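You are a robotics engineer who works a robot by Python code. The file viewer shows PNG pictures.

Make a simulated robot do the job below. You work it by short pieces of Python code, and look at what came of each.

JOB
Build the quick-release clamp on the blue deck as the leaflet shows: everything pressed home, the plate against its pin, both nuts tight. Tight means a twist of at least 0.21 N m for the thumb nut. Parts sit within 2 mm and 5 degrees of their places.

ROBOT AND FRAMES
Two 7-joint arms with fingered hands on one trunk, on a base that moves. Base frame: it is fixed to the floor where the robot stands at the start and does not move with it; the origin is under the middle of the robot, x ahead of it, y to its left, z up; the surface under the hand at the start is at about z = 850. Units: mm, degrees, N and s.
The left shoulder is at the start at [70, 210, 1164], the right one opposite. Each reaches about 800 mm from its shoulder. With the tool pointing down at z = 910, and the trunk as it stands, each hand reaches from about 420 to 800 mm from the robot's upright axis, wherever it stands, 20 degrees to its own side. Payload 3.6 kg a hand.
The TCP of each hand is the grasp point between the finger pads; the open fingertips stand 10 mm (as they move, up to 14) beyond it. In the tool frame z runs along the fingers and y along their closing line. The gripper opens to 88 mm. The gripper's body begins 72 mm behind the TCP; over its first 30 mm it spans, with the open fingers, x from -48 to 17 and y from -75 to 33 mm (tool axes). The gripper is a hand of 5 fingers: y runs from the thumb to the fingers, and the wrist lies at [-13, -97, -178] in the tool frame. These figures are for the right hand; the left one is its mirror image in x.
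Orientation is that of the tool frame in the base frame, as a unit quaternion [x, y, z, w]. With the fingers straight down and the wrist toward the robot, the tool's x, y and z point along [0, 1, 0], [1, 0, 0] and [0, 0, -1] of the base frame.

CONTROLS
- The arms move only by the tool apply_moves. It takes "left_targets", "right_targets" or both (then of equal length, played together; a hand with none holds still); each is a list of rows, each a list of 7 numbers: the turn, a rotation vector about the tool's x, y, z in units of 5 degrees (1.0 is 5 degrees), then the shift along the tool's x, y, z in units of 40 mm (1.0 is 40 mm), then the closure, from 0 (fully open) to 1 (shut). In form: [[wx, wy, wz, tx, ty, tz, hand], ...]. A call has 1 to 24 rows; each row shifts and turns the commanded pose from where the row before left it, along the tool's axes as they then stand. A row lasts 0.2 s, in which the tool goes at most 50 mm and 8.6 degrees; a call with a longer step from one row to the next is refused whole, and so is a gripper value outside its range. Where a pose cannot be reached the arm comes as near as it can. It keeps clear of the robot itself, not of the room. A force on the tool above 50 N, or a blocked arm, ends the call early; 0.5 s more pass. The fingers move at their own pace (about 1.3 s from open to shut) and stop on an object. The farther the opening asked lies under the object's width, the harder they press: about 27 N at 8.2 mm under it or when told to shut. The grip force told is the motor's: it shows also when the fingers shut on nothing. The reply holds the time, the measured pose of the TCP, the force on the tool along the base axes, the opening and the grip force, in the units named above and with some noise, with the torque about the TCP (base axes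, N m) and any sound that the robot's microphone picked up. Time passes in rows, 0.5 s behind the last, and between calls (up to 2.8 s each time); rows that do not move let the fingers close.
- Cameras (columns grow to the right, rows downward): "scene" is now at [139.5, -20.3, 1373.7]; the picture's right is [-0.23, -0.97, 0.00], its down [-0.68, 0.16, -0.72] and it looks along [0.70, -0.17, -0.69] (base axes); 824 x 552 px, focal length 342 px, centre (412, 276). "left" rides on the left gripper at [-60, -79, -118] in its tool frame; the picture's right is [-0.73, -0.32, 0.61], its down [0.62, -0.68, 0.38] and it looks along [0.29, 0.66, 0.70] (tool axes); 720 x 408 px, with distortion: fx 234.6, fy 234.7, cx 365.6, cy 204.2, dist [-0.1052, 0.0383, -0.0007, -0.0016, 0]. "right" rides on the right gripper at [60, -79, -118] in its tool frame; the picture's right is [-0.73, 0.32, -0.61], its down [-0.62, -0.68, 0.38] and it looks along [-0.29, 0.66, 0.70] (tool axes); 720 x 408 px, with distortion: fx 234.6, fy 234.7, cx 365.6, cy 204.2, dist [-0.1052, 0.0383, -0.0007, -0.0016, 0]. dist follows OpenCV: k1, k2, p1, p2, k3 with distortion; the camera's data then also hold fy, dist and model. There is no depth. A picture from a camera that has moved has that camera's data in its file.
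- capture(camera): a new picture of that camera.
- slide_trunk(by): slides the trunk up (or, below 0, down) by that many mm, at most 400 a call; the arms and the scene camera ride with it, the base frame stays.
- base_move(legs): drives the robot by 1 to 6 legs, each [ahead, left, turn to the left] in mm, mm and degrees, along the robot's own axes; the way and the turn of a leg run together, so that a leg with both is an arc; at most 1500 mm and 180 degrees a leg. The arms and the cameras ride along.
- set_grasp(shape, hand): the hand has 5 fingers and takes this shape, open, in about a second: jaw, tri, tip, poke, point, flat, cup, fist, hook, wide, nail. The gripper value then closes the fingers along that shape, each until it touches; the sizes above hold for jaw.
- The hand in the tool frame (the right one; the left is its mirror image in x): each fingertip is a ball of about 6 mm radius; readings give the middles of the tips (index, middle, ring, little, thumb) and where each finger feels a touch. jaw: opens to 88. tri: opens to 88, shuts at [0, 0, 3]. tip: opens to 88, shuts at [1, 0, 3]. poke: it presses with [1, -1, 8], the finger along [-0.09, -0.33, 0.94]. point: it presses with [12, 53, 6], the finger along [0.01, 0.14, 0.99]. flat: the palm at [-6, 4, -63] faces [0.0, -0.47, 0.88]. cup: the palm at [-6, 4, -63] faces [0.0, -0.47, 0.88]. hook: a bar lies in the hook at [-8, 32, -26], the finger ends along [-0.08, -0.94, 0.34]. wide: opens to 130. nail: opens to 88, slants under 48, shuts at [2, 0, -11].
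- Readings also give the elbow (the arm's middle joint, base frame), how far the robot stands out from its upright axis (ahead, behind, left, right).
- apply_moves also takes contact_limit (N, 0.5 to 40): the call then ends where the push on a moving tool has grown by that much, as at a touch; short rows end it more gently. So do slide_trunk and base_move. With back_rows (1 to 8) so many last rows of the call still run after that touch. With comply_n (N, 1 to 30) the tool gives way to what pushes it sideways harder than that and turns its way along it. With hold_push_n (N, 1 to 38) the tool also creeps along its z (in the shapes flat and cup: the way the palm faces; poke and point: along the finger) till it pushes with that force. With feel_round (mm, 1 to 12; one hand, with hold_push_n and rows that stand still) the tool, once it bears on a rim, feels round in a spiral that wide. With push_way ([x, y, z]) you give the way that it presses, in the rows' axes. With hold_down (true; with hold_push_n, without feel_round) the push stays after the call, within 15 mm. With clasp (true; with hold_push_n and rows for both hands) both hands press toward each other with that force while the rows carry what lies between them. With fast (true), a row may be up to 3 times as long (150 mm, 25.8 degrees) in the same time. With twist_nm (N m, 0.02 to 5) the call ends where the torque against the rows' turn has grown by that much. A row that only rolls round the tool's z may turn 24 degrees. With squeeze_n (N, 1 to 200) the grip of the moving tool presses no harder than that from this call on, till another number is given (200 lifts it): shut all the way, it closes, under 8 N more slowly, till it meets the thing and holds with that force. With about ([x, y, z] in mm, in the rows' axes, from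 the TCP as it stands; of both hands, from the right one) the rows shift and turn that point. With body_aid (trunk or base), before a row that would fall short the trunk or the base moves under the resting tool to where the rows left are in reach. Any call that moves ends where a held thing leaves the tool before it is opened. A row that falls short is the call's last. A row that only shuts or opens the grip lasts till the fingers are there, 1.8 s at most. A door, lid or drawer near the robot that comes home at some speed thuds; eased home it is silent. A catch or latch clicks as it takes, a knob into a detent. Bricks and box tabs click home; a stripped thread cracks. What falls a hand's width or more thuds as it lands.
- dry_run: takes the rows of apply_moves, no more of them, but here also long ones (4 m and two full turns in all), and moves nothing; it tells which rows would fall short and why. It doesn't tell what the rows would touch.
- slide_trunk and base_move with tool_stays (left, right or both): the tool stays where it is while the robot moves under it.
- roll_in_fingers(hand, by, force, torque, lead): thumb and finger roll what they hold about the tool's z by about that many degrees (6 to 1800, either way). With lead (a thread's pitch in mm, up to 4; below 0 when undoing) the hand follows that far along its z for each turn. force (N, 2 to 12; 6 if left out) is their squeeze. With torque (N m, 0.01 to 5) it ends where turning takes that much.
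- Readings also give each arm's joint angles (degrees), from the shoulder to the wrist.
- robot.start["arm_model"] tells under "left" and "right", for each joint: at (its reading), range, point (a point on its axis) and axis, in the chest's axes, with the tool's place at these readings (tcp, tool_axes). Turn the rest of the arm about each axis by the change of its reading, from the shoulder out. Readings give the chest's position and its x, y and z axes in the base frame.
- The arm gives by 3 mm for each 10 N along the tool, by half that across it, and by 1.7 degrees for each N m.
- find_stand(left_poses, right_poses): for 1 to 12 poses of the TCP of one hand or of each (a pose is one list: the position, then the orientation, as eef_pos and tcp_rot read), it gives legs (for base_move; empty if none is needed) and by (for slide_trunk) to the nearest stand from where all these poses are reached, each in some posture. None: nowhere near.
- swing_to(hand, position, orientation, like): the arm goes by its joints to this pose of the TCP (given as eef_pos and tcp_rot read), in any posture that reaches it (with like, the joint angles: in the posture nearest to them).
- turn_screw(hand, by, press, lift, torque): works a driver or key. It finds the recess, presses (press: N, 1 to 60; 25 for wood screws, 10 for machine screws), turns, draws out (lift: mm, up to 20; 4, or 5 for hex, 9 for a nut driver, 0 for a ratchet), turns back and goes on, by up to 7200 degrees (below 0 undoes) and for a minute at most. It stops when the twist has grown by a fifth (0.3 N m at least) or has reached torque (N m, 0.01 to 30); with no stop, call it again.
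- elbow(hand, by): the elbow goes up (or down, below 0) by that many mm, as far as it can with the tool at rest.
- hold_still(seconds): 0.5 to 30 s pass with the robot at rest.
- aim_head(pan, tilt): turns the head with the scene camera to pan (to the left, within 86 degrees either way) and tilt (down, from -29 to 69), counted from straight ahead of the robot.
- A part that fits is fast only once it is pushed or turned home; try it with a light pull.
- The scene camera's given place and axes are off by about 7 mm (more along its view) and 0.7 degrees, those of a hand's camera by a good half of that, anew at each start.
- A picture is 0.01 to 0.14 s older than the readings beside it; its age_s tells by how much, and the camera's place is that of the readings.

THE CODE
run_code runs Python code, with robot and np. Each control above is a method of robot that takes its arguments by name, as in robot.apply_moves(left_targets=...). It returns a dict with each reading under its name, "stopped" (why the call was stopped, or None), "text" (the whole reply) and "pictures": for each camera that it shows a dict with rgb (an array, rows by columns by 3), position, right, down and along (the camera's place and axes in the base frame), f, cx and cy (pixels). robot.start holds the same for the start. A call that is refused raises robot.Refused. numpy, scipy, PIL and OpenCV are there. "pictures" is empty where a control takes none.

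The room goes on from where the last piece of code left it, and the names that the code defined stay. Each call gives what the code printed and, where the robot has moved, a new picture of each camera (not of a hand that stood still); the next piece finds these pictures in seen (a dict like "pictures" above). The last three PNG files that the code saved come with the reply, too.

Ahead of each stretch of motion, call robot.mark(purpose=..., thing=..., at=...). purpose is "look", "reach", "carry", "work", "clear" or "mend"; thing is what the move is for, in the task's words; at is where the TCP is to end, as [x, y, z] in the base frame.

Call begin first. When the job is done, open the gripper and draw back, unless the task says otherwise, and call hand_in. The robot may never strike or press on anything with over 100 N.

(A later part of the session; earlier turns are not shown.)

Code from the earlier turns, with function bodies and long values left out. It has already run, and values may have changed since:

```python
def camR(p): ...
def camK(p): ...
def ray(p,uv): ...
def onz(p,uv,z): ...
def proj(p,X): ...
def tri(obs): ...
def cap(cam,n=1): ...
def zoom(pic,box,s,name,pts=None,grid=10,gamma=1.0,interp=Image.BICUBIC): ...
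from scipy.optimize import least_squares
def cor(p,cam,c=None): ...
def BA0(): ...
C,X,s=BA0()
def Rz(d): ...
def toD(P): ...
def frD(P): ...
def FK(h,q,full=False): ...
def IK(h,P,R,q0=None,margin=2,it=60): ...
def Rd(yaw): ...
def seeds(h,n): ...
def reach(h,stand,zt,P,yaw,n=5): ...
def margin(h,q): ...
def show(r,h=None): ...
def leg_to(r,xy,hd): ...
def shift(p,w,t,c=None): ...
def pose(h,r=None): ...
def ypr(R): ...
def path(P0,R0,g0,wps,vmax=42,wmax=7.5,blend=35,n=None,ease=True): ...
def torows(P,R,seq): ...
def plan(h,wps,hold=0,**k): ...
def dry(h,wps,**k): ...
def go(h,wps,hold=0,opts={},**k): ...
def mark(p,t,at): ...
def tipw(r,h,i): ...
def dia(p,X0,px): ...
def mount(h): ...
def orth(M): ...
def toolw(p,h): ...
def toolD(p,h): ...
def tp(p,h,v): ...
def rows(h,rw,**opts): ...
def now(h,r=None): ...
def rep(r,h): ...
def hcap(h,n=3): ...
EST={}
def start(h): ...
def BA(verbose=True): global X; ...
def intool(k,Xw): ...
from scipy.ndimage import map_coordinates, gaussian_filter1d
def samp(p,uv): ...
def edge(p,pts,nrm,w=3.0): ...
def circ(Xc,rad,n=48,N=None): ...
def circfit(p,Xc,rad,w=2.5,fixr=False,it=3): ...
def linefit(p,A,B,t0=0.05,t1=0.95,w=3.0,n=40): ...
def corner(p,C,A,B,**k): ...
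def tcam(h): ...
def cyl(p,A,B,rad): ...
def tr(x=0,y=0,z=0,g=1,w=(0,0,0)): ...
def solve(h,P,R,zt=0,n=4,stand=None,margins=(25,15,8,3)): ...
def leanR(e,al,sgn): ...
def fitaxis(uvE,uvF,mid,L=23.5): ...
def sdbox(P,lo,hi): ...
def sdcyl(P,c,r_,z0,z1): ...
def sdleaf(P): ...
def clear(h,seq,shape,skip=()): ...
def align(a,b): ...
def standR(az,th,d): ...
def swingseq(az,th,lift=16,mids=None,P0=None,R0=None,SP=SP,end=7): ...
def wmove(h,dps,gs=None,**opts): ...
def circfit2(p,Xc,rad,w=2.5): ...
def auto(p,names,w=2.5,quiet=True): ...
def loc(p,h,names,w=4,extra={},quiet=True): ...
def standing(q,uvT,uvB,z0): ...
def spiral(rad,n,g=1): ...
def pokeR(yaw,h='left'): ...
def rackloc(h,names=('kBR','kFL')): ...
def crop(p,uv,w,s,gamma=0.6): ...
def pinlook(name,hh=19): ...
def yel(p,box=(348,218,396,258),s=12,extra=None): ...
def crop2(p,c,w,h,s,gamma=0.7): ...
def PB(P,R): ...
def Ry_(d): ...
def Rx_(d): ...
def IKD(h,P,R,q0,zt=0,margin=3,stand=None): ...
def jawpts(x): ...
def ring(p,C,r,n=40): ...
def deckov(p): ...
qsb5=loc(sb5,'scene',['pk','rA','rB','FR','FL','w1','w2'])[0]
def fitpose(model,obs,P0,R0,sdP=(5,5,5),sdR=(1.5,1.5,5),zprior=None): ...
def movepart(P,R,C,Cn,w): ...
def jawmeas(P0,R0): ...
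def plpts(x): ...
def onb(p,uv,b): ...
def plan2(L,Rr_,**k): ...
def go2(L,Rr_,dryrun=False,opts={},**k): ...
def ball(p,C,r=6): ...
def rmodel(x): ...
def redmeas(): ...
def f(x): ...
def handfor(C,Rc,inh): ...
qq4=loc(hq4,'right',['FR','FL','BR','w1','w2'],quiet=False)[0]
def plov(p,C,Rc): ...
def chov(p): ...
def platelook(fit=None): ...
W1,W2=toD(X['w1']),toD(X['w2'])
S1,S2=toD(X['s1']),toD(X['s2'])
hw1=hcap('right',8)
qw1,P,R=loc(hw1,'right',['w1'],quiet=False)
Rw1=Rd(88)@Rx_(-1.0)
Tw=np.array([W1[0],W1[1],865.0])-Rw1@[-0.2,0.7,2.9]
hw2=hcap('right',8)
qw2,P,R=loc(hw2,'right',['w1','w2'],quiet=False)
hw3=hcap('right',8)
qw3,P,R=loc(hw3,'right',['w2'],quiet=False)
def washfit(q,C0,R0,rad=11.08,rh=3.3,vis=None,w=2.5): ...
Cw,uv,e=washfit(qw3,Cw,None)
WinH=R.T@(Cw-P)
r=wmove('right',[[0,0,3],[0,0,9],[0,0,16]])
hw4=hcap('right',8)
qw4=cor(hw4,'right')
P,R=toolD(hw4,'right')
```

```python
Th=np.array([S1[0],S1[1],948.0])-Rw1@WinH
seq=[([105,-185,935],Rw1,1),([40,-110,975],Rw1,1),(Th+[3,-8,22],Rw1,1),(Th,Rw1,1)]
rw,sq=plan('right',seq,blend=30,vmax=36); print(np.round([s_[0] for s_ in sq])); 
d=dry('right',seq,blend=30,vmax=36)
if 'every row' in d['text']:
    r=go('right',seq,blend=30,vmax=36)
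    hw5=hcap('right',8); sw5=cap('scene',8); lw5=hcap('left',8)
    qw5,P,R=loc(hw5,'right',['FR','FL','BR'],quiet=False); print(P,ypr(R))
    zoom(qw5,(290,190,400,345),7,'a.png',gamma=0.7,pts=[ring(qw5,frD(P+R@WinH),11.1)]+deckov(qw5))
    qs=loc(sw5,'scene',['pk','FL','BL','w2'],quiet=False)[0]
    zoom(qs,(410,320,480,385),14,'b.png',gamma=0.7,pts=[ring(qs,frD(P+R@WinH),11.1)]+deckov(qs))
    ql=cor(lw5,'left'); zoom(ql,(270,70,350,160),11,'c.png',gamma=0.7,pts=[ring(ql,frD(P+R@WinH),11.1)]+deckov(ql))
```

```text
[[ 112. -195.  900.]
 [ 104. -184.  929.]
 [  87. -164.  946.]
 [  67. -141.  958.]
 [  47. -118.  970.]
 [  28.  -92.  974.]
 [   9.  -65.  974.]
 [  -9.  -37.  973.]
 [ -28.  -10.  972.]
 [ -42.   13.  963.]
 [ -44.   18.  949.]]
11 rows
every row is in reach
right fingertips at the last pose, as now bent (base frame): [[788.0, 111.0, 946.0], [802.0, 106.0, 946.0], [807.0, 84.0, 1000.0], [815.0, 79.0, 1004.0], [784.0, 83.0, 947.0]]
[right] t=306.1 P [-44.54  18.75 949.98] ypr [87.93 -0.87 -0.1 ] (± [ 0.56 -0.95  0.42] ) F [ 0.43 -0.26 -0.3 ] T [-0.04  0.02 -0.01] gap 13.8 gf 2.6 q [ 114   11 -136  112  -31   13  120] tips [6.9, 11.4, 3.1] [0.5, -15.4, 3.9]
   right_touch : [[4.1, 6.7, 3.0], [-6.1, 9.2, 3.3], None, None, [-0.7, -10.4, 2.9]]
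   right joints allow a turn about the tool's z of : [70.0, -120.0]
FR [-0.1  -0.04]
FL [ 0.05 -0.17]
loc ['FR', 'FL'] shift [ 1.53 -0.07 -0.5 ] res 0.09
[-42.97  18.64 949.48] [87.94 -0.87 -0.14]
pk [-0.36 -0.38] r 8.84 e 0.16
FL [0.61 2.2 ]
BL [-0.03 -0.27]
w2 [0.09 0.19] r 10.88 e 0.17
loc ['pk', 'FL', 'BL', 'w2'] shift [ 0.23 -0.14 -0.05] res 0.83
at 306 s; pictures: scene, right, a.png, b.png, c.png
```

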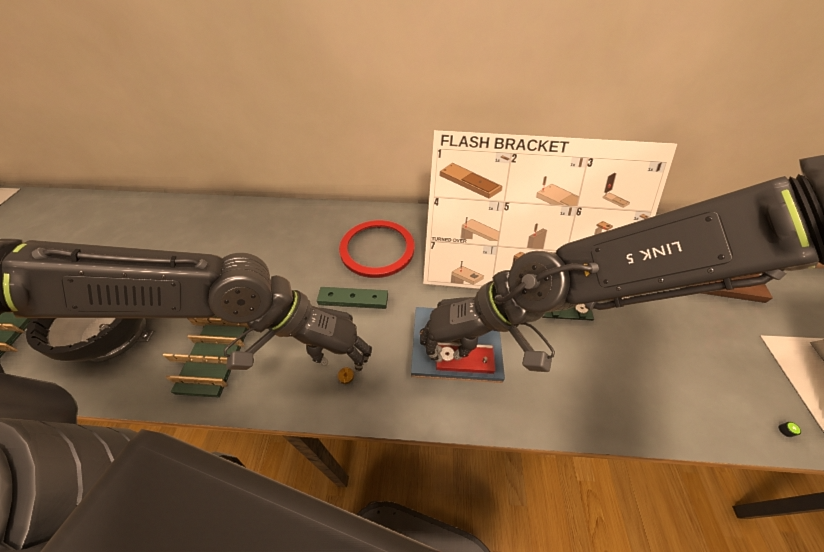

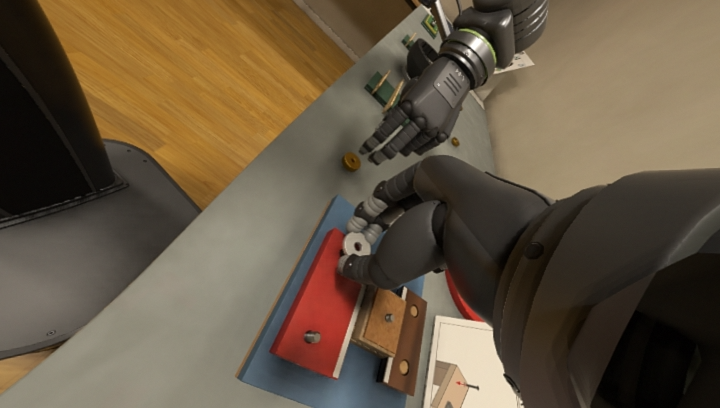

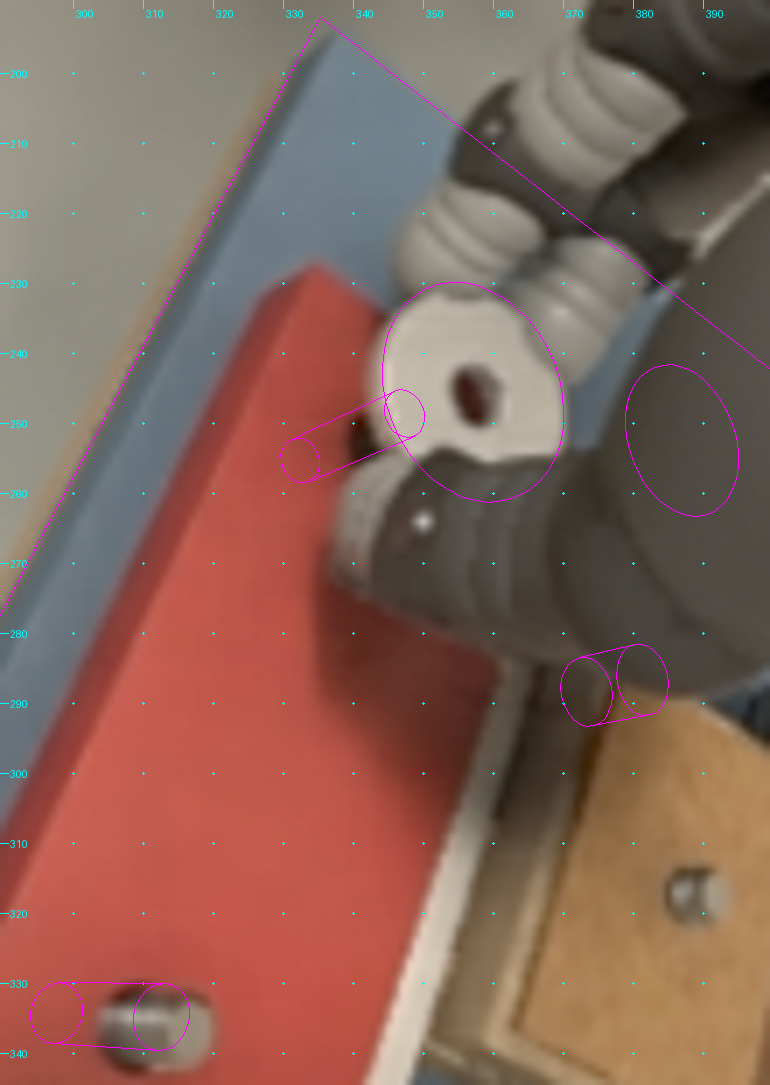

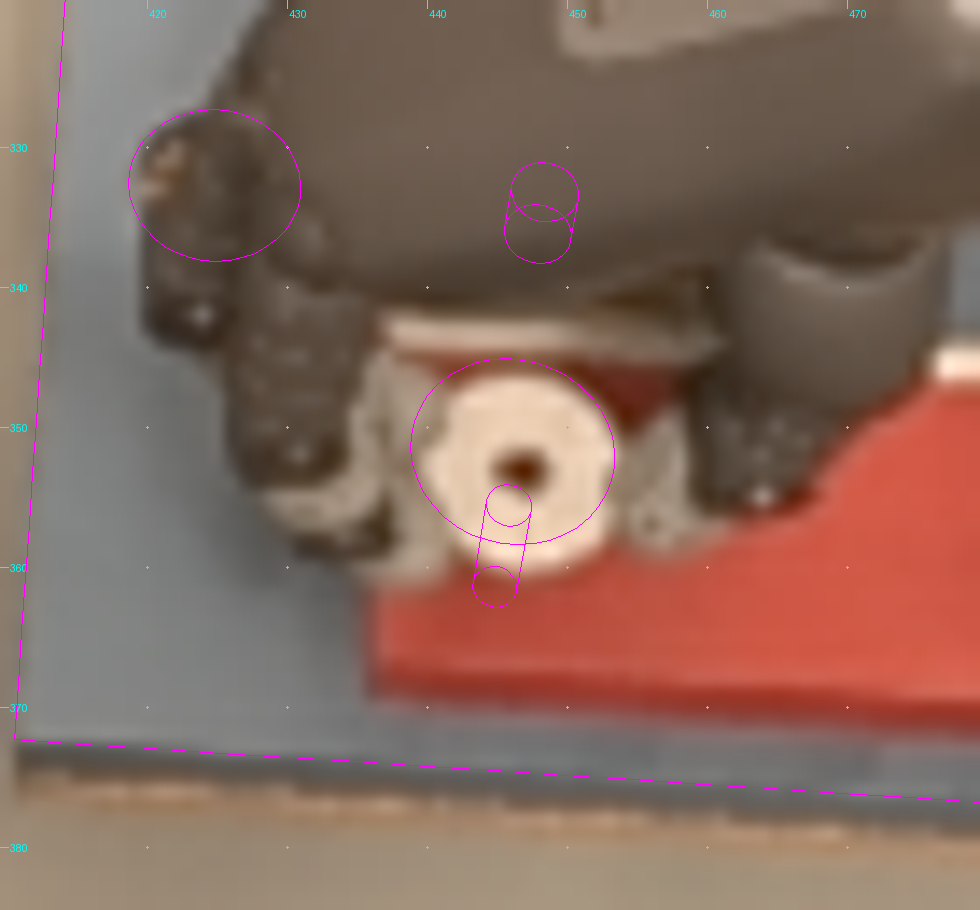

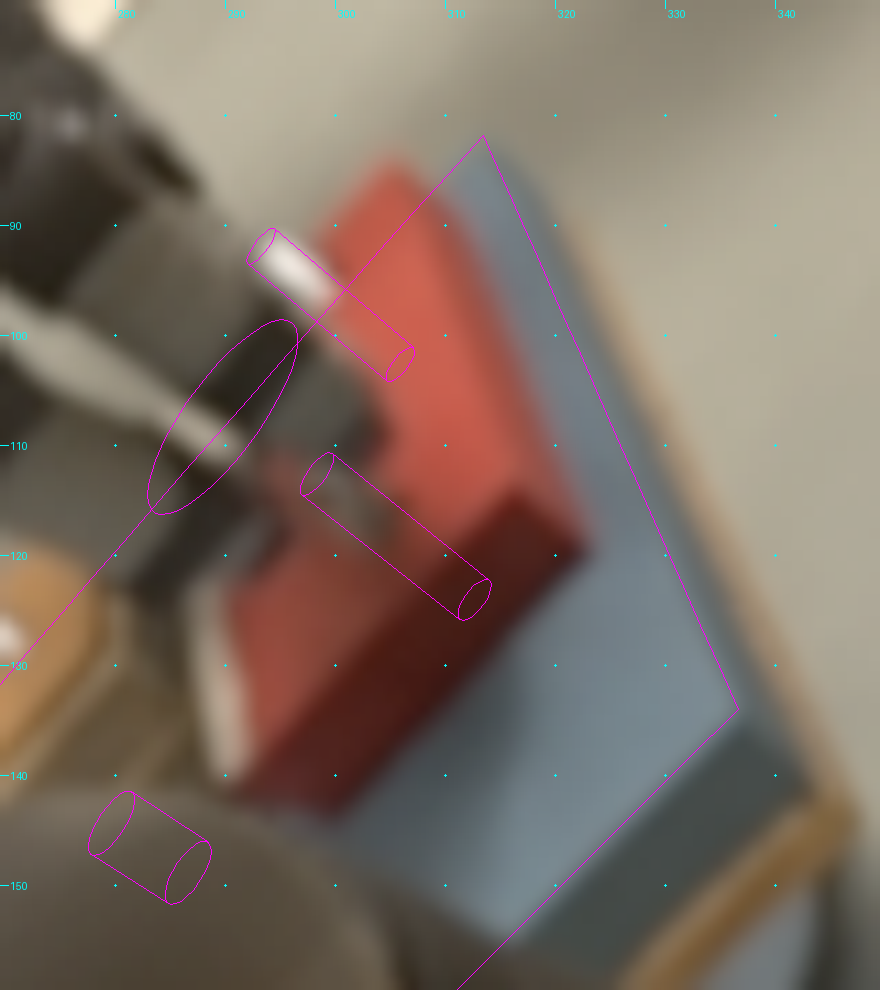

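```python
def edge_in(p,pts,nrm,w=3.0):
    """first clear edge met going from inside (-nrm) to outside"""
    s=np.arange(-w-1,w+1.01,0.1); uv=pts[:,None]+s[None,:,None]*nrm[:,None]
    v=gaussian_filter1d(samp(p,uv),4,axis=1,order=1); g=np.linalg.norm(v,axis=2)
    g=gaussian_filter1d(g,1.0,axis=0); g[:,:8]=0; g[:,-8:]=0
    pk=np.zeros_like(g,bool); pk[:,1:-1]=(g[:,1:-1]>=g[:,:-2])&(g[:,1:-1]>g[:,2:]); pk[:,:10]=False; pk[:,-10:]=False
    pk&=g>0.33*g.max(1,keepdims=True); i=pk.argmax(1); ok=pk.any(1)
    return s[i],g[np.arange(len(i)),i]*ok
def linefit_in(p,A,B,I,t0=0.04,t1=0.45,w=3.0,n=40):
    ts=np.linspace(t0,t1,n); Pw=np.array(A)+ts[:,None]*(np.array(B)-np.array(A)); pts=proj(p,Pw)
    tg=np.gradient(pts,axis=0); nrm=np.c_[tg[:,1],-tg[:,0]]; nrm/=np.linalg.norm(nrm,axis=1)[:,None]
    inn=proj(p,Pw+0.02*(np.array(I)-np.array(A)))-pts; nrm*=-np.sign((inn*nrm).sum(1))[:,None]
    H,W=p['rgb'].shape[:2]; s,g=edge_in(p,pts,nrm,w); ok=(g>0)&(pts[:,0]>6)&(pts[:,0]<W-7)&(pts[:,1]>6)&(pts[:,1]<H-7)
    c=samp(p,pts-(w+0.5)*nrm); ok&=(c[:,2]+8>c[:,0]*0.95)&(c[:,2]>35)
    assert ok.sum()>10
    so=least_squares(lambda x:(x[0]+x[1]*ts-s)[ok],[np.median(s[ok]),0],loss='cauchy',f_scale=0.2)
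    assert np.median(np.abs(so.fun))<0.3
    e=pts+(so.x[0]+so.x[1]*ts)[:,None]*nrm; D=np.array([ray(p,q) for q in e[ok]])
    return np.linalg.svd(D)[2][-1]
def corner(p,C,A,B,**k):
    n1=linefit_in(p,C,A,B,**k); n2=linefit_in(p,C,B,A,**k); d=np.cross(n1,n2); d*=np.sign(d@p['along'])
    return proj(p,np.array(p['position'])+100*d/np.linalg.norm(d))[0]
qw5,P,R=loc(hw5,'right',['FR','FL'],w=5,extra={'s2':(316.0,336.3)},quiet=False); print(P,ypr(R))
zoom(qw5,(230,190,400,390),6,'a.png',gamma=0.7,pts=[ring(qw5,frD(P+R@WinH),11.1)]+deckov(qw5))
qs=loc(sw5,'scene',['FL','BL','FR','BR'],w=3,quiet=False)[0]
zoom(qs,(405,300,510,385),11,'b.png',gamma=0.7,pts=[ring(qs,frD(P+R@WinH),11.1)]+deckov(qs))
zoom(qw5,(295,320,330,352),24,'c.png',gamma=0.7,pts=cyl(qw5,X['s2']+[0,0,-9.5],X['s2'],2.9))
print(P+R@WinH,washfit(qw5,P+R@WinH,None),washfit(qs,P+R@WinH,None))
```

```text
FR [0.26 0.2 ]
FL [ 0.4  -0.52]
loc ['FR', 'FL', 's2'] shift [-0.76 -0.12 -1.07] res 0.31
[-45.34  18.57 948.85] [87.94 -0.86 -0.09]
fail FR
fail BR
FL [0.16 0.06]
BL [-0.22 -0.44]
FR [-0.5  -0.39]
fail BR
loc ['FL', 'BL', 'FR'] shift [-0.15  0.02  0.04] res 0.24
[-43.94  18.74 947.8 ] (array([-43.68,  17.91, 947.8 ]), array([357.48, 246.39]), np.float64(0.10193128338516472)) (array([-44.29,  17.75, 947.8 ]), array([446.99, 353.13]), np.float64(0.15374998231091955))
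at 306 s; pictures: a.png, b.png, c.png
```

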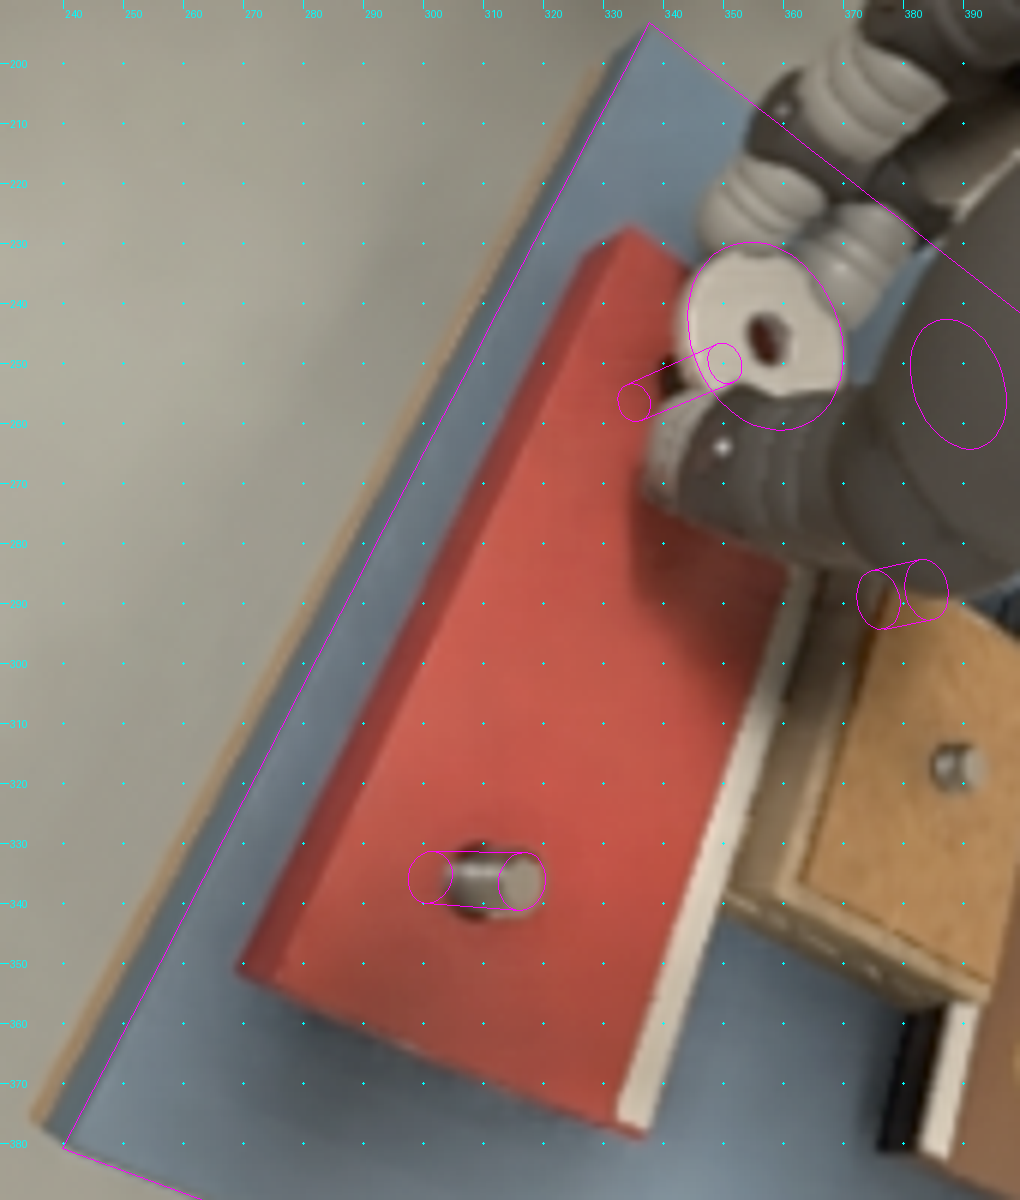

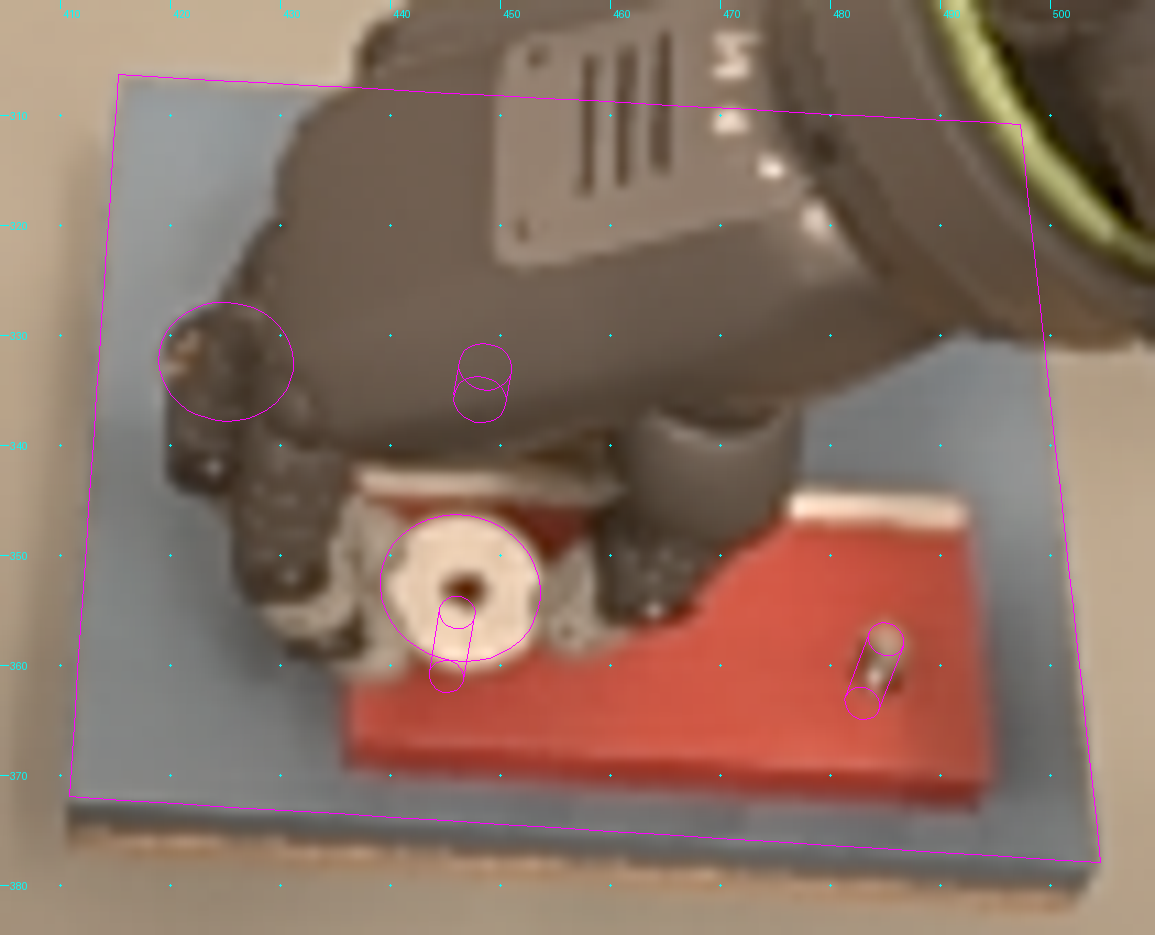

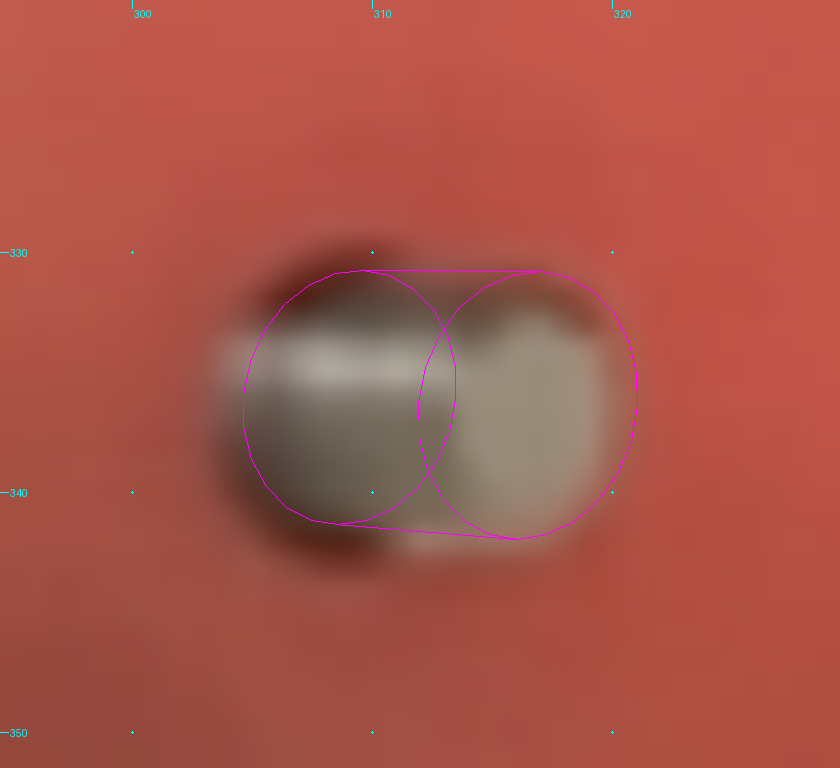

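```python
r=wmove('right',[[0.7,0.4,-3],[1.0,0.55,-6]])
def washlook(s2uv=None,marks=('FR','FL')):
    h=hcap('right',8); s=cap('scene',8); q,P,R=loc(h,'right',list(marks),w=5); qs=loc(s,'scene',['FL','BL','FR'],w=3)[0]
    C=P+R@WinH; a=washfit(q,C,None); b=washfit(qs,C,None); print('hand',P,'washer',a,'scene',b)
    zoom(q,(290,205,400,350),7,'a.png',gamma=0.7,pts=[ring(q,frD(a[0]),11.1)]+cyl(q,X['s2']+[0,0,-9.5],X['s2'],3)+cyl(q,X['s1']+[0,0,-9.5],X['s1'],3))
    zoom(qs,(425,335,505,380),14,'b.png',gamma=0.7,pts=[ring(qs,X['s1'],3),ring(qs,X['s2'],3)])
    return q,qs,P,R,a[0]
qw6,qs6,P,R,Cw=washlook()
```

```text
[right] t=306.8 P [-44.03  18.51 942.76] ypr [87.88 -0.81 -0.07] (± [-0.04  0.33 -0.06] ) F [ 0.46  0.73 -0.7 ] T [ 0.06 -0.03  0.  ] gap 13.8 gf 2.9 q [ 113   11 -136  112  -31   12  119] tips [6.9, 11.4, 3.1] [0.5, -15.4, 3.9]
   right_touch : [[4.9, 7.1, 3.0], [-6.2, 8.7, 2.4], None, None, [-1.5, -11.7, 2.9]]
   right joints allow a turn about the tool's z of : [70.0, -120.0]
loc ['FR', 'FL'] shift [-0.46  0.52 -0.09] res 0.03
fail FR
loc ['FL', 'BL', 'FR'] shift [-0.09  0.23  0.28] res 0.34
hand [-44.51  19.05 942.68] washer (array([-42.86,  18.41, 941.63]), array([357.47, 246.35]), np.float64(0.11481088770294226)) scene (array([-42.91,  18.64, 941.63]), array([446.45, 354.33]), np.float64(0.19981962607315157))
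at 307 s; pictures: scene, right, a.png, b.png
```

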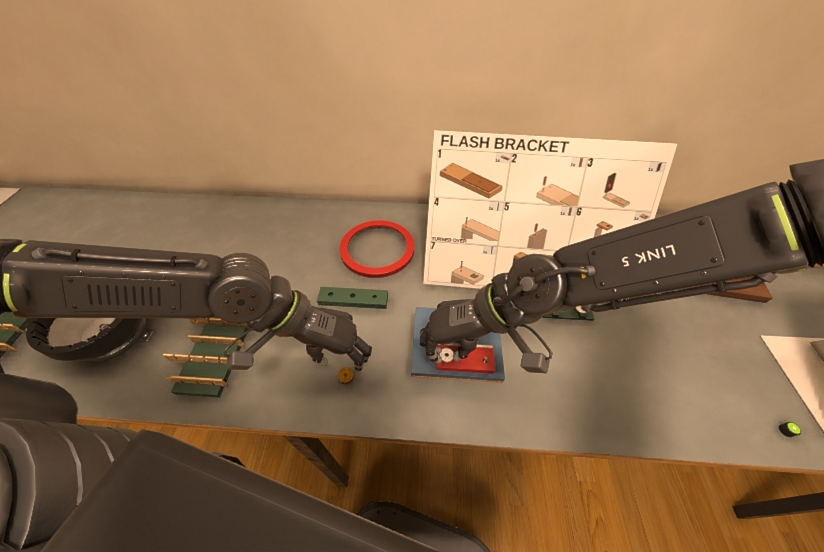

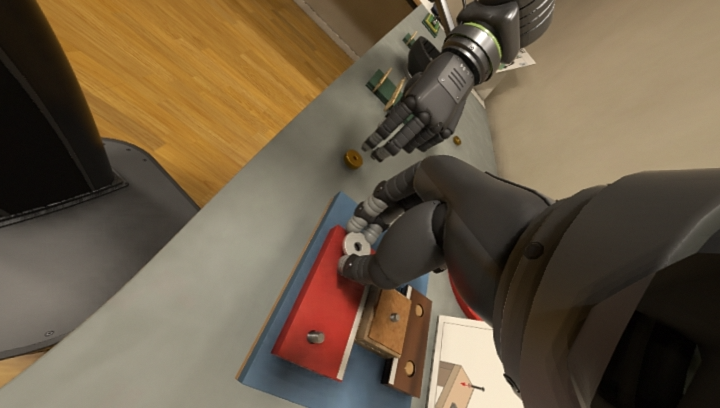

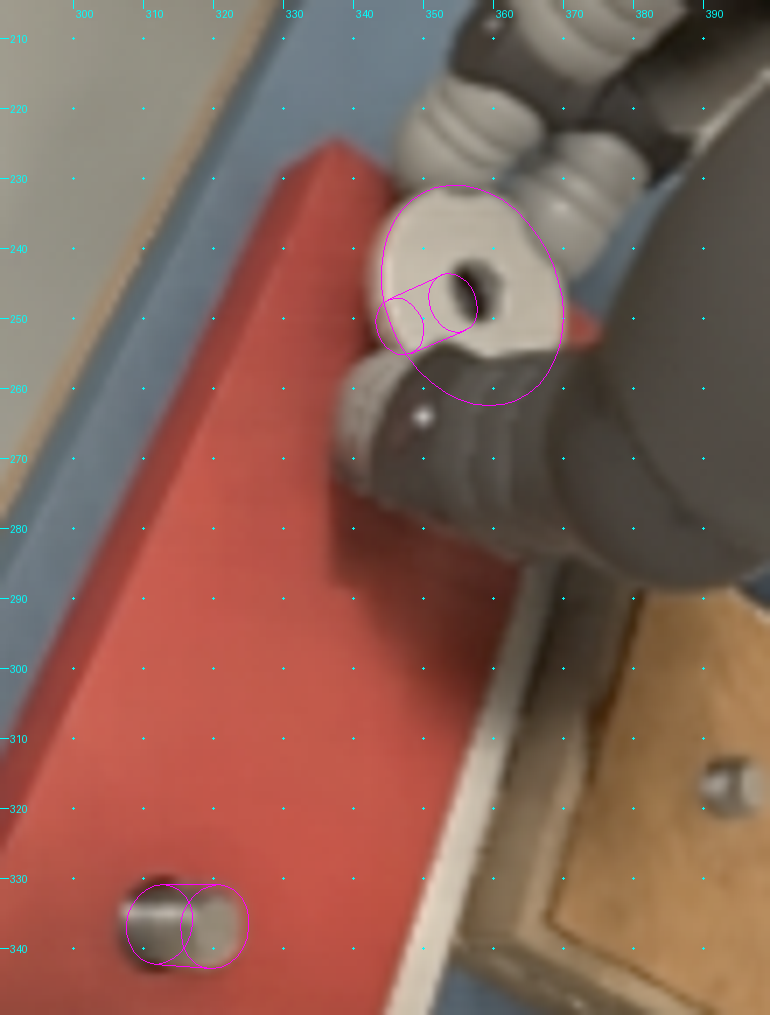

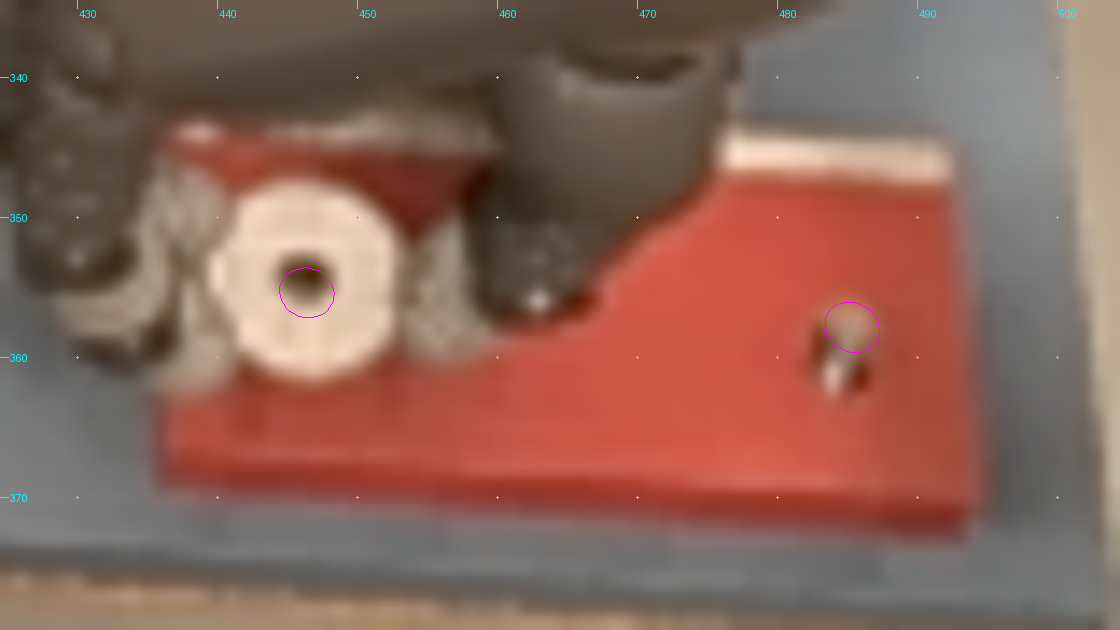

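```python
r=wmove('right',[[0,-0.1,-1.3],[0,-0.1,-2.6],[0,-0.1,-3.9]])
qw7,qs7,P,R,Cw=washlook()
```

```text
[right] t=307.6 P [-42.84  19.08 939.14] ypr [87.9  -0.88 -0.13] (± [ 0.68 -0.44 -0.14] ) F [ 0.67 -0.05  3.  ] T [-0.07  0.03  0.  ] gap 15.4 gf 3.4 q [ 112   11 -136  111  -31   12  119] tips [7.0, 13.1, 3.3] [0.6, -16.3, 1.8]
   right_touch : [[4.0, 8.3, 3.0], [-5.6, 8.4, 3.7], None, None, [1.4, -14.4, 5.1]]
   right joints allow a turn about the tool's z of : [80.0, -120.0]
loc ['FR', 'FL'] shift [-1.08 -0.18 -0.12] res 0.03
fail FR
loc ['FL', 'BL', 'FR'] shift [0.08 0.21 0.26] res 0.33
hand [-43.96  18.91 939.  ] washer (array([-42.41,  18.72, 937.96]), array([357.57, 245.73]), np.float64(0.0913775130997645)) scene (array([-42.09,  18.67, 937.96]), array([446.24, 355.06]), np.float64(0.12931202067741074))
at 308 s; pictures: scene, right, a.png, b.png
```

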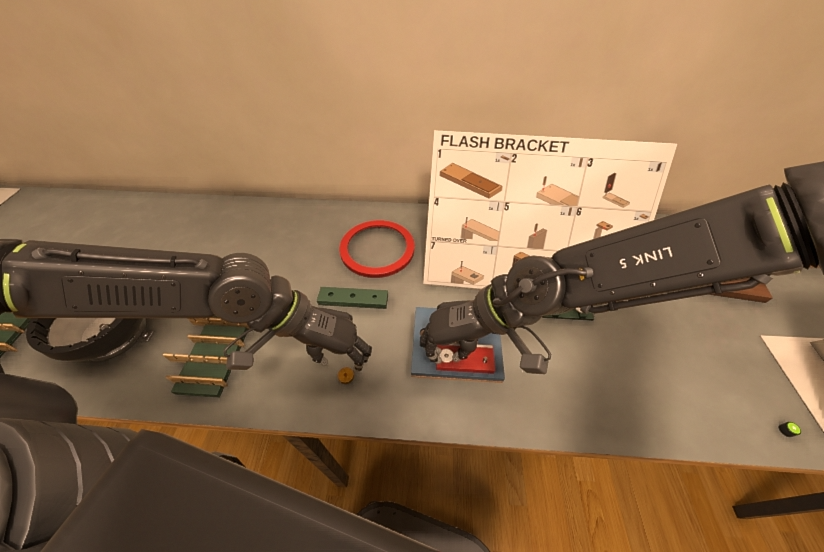

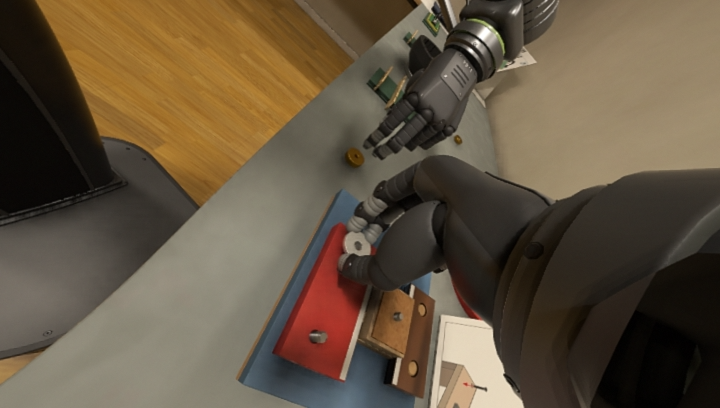

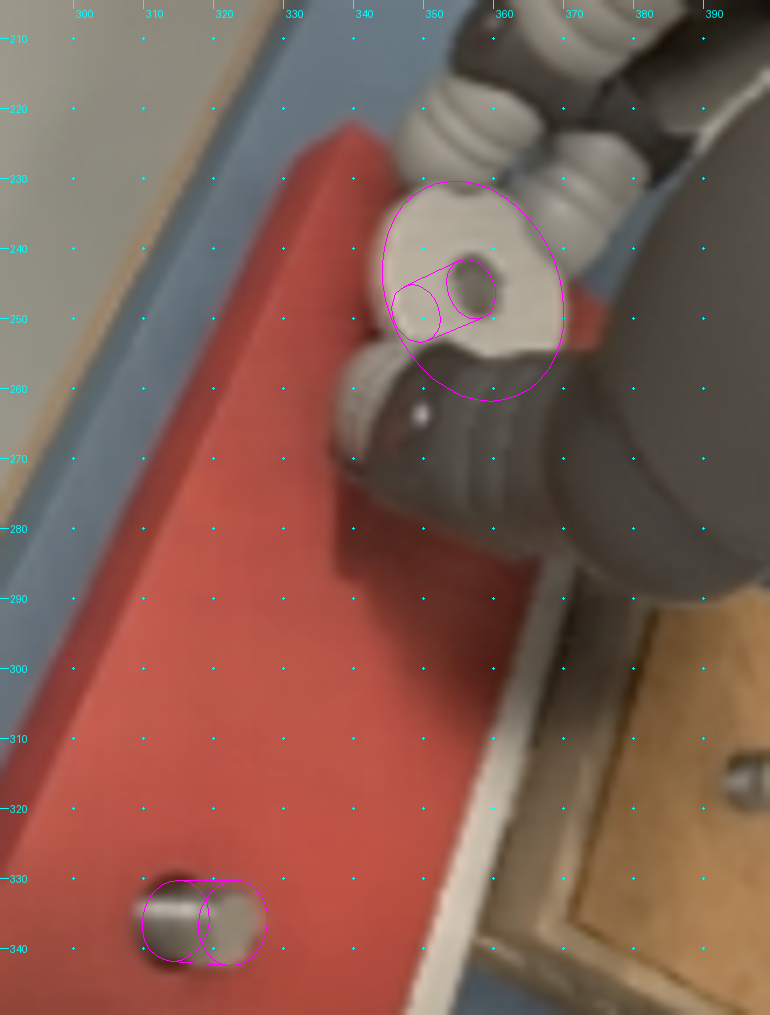

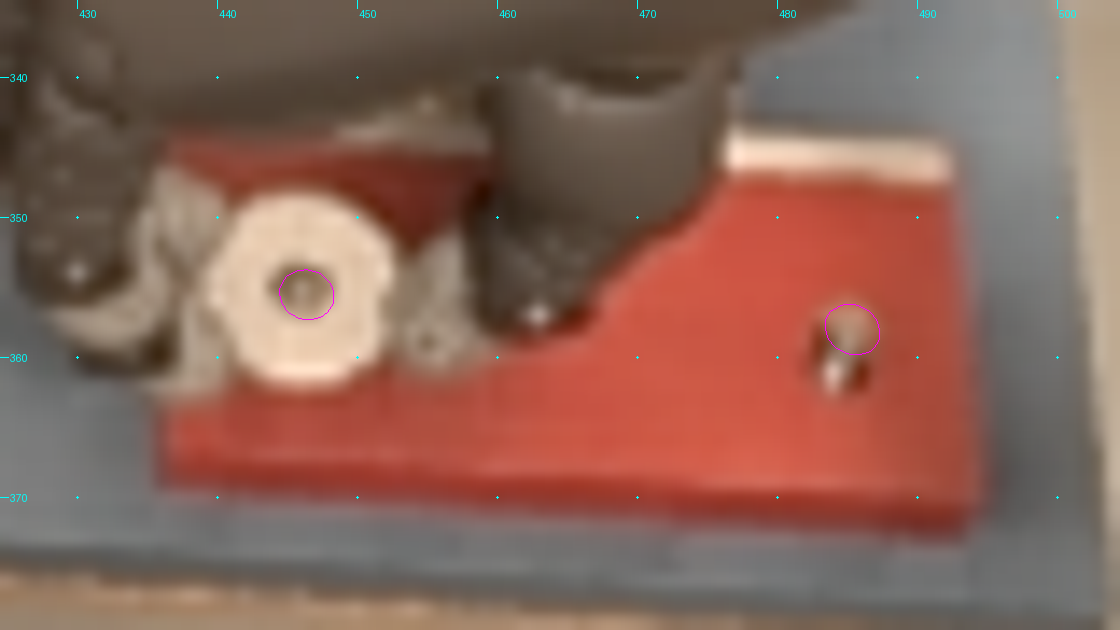

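```python
r=rows('right',[tr(z=-0.5,g=0.70),tr(g=0.68),tr(g=0.68)])
h=hcap('right',6); q=cor(h,'right'); zoom(q,(305,205,400,300),11,'a.png',gamma=0.7)
```

```text
[right] t=309.6 P [-43.47  19.32 939.43] ypr [87.9  -0.81 -0.12] (± [ 0.66 -0.4  -0.13] ) F [-1.43  0.61 -0.1 ] T [-0.01 -0.02 -0.02] gap 30.2 gf 0.1 q [ 112   11 -136  111  -31   12  119] tips [7.0, 20.2, 4.1] [-0.4, -23.9, 1.6]
   left_mean force : [0.13, 0.01, -0.39]
   right_mean force : [-0.2, -0.05, 0.92]
   right joints allow a turn about the tool's z of : [80.0, -120.0]
at 310 s; pictures: scene, right, a.png
```

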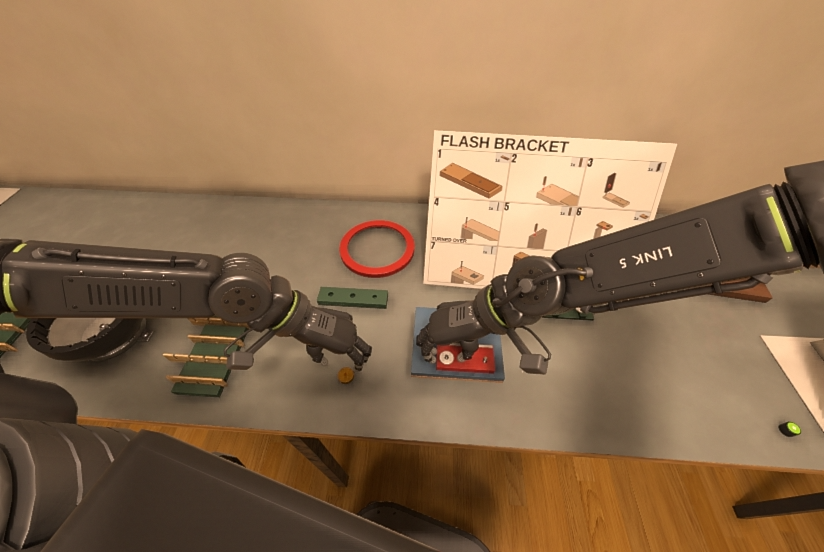

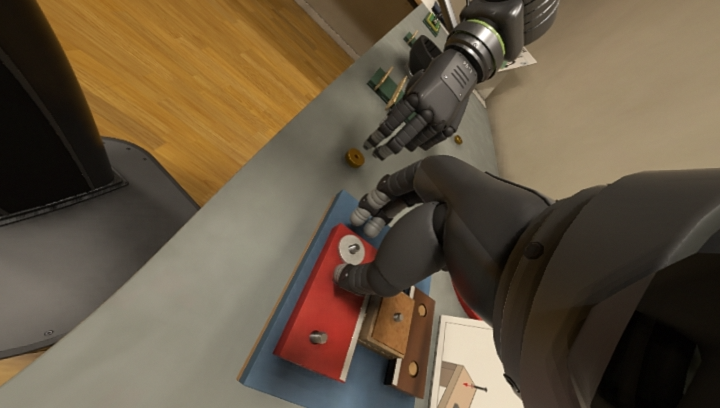

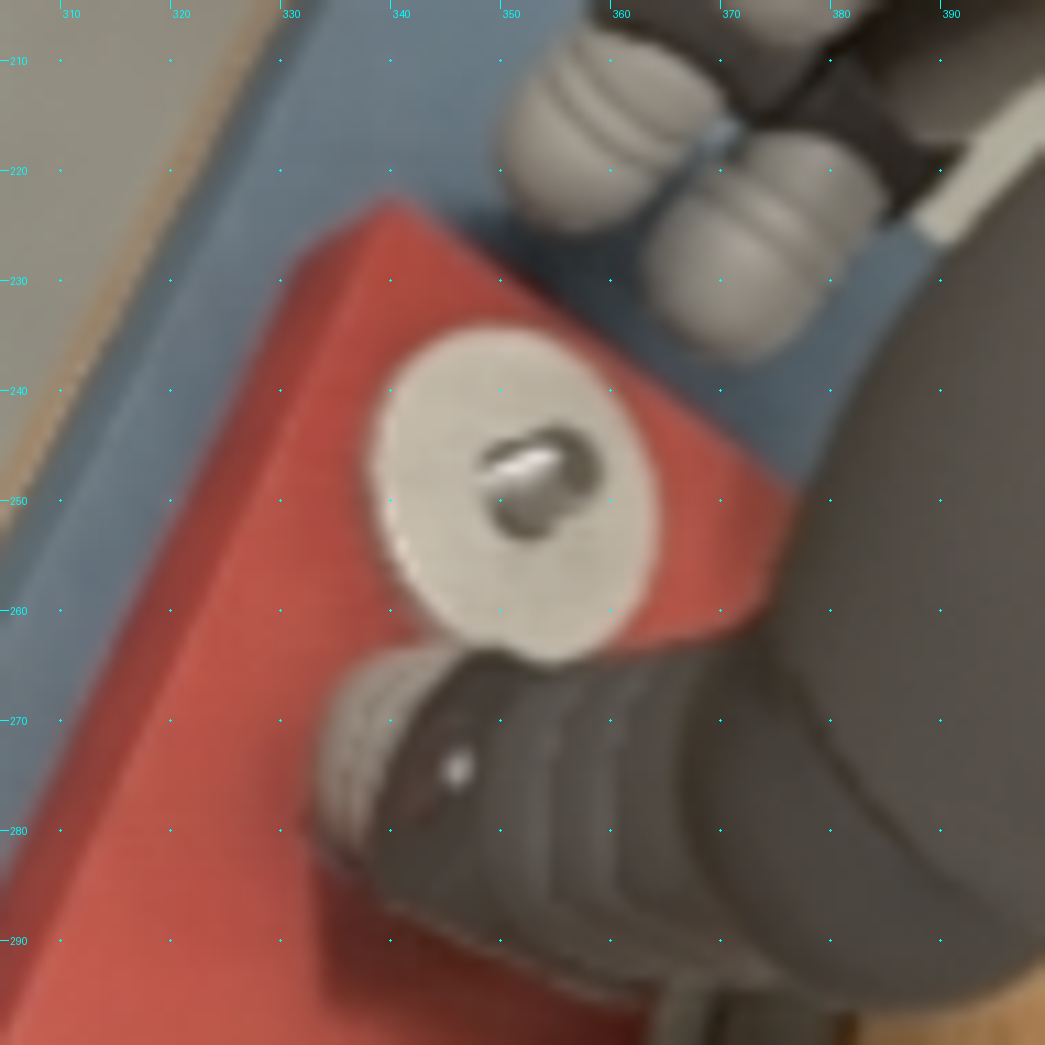

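```python
P,R=now('right')
Rw2=Rd(86)@Rx_(-1.0)
Tw=np.array([W2[0],W2[1],864.6])-Rw2@[-0.6,0.5,2.9]
seq=[(P+[0,0,24],None,0.66),([30,-120,972],Rw2,0.64),(Tw+[-8,10,55],Rw2,0.62),(Tw+[0,0,13],Rw2,0.62)]
d=dry('right',seq+[(Tw,Rw2,0.64)],blend=25,vmax=40)
if 'every row' in d['text']:
    mark('reach','washer',Tw)
    r=go('right',seq,blend=25,vmax=40)
    hw1=hcap('right',8); qw1,P,R=loc(hw1,'right',['w2'],quiet=False); print(P,Tw,ypr(R),hw1['tips'])
    zoom(qw1,(300,185,410,295),10,'a.png',gamma=0.8,pts=[ring(qw1,X['w2'],11.2)])
```

```text
11 rows
every row is in reach
right fingertips at the last pose, as now bent (base frame): [[841.0, -191.0, 864.0], [853.0, -197.0, 865.0], [854.0, -228.0, 915.0], [863.0, -233.0, 920.0], [828.0, -233.0, 865.0]]
[right] t=312.4 P [ 114.83 -251.38  879.61] ypr [86.32 -1.2   0.  ] (± [0.58 0.01 0.39] ) F [ 0.3   0.33 -0.7 ] T [-0.03  0.01 -0.04] gap 32.5 gf 0.0 q [  85   24 -123   44  -24   65   76] tips [8.2, 22.2, 4.2] [-0.4, -23.9, 1.6]
   right joints allow a turn about the tool's z of : [50.0, -10.0]
w2 [0.09 0.06] r 11.09 e 0.09
loc ['w2'] shift [-1.02  0.23 -0.23] res 0.08
[ 113.76 -251.13  879.37] [ 115.1  -251.22  867.49] [86.32 -1.15  0.1 ] [[  8.2  22.2   4.2]
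 [ -7.   22.5   4.3]
 [-21.2  -6.  -47.1]
 [-30.4  -6.9 -52.5]
 [ -0.4 -23.9   1.6]]
at 312 s; pictures: scene, right, a.png
```

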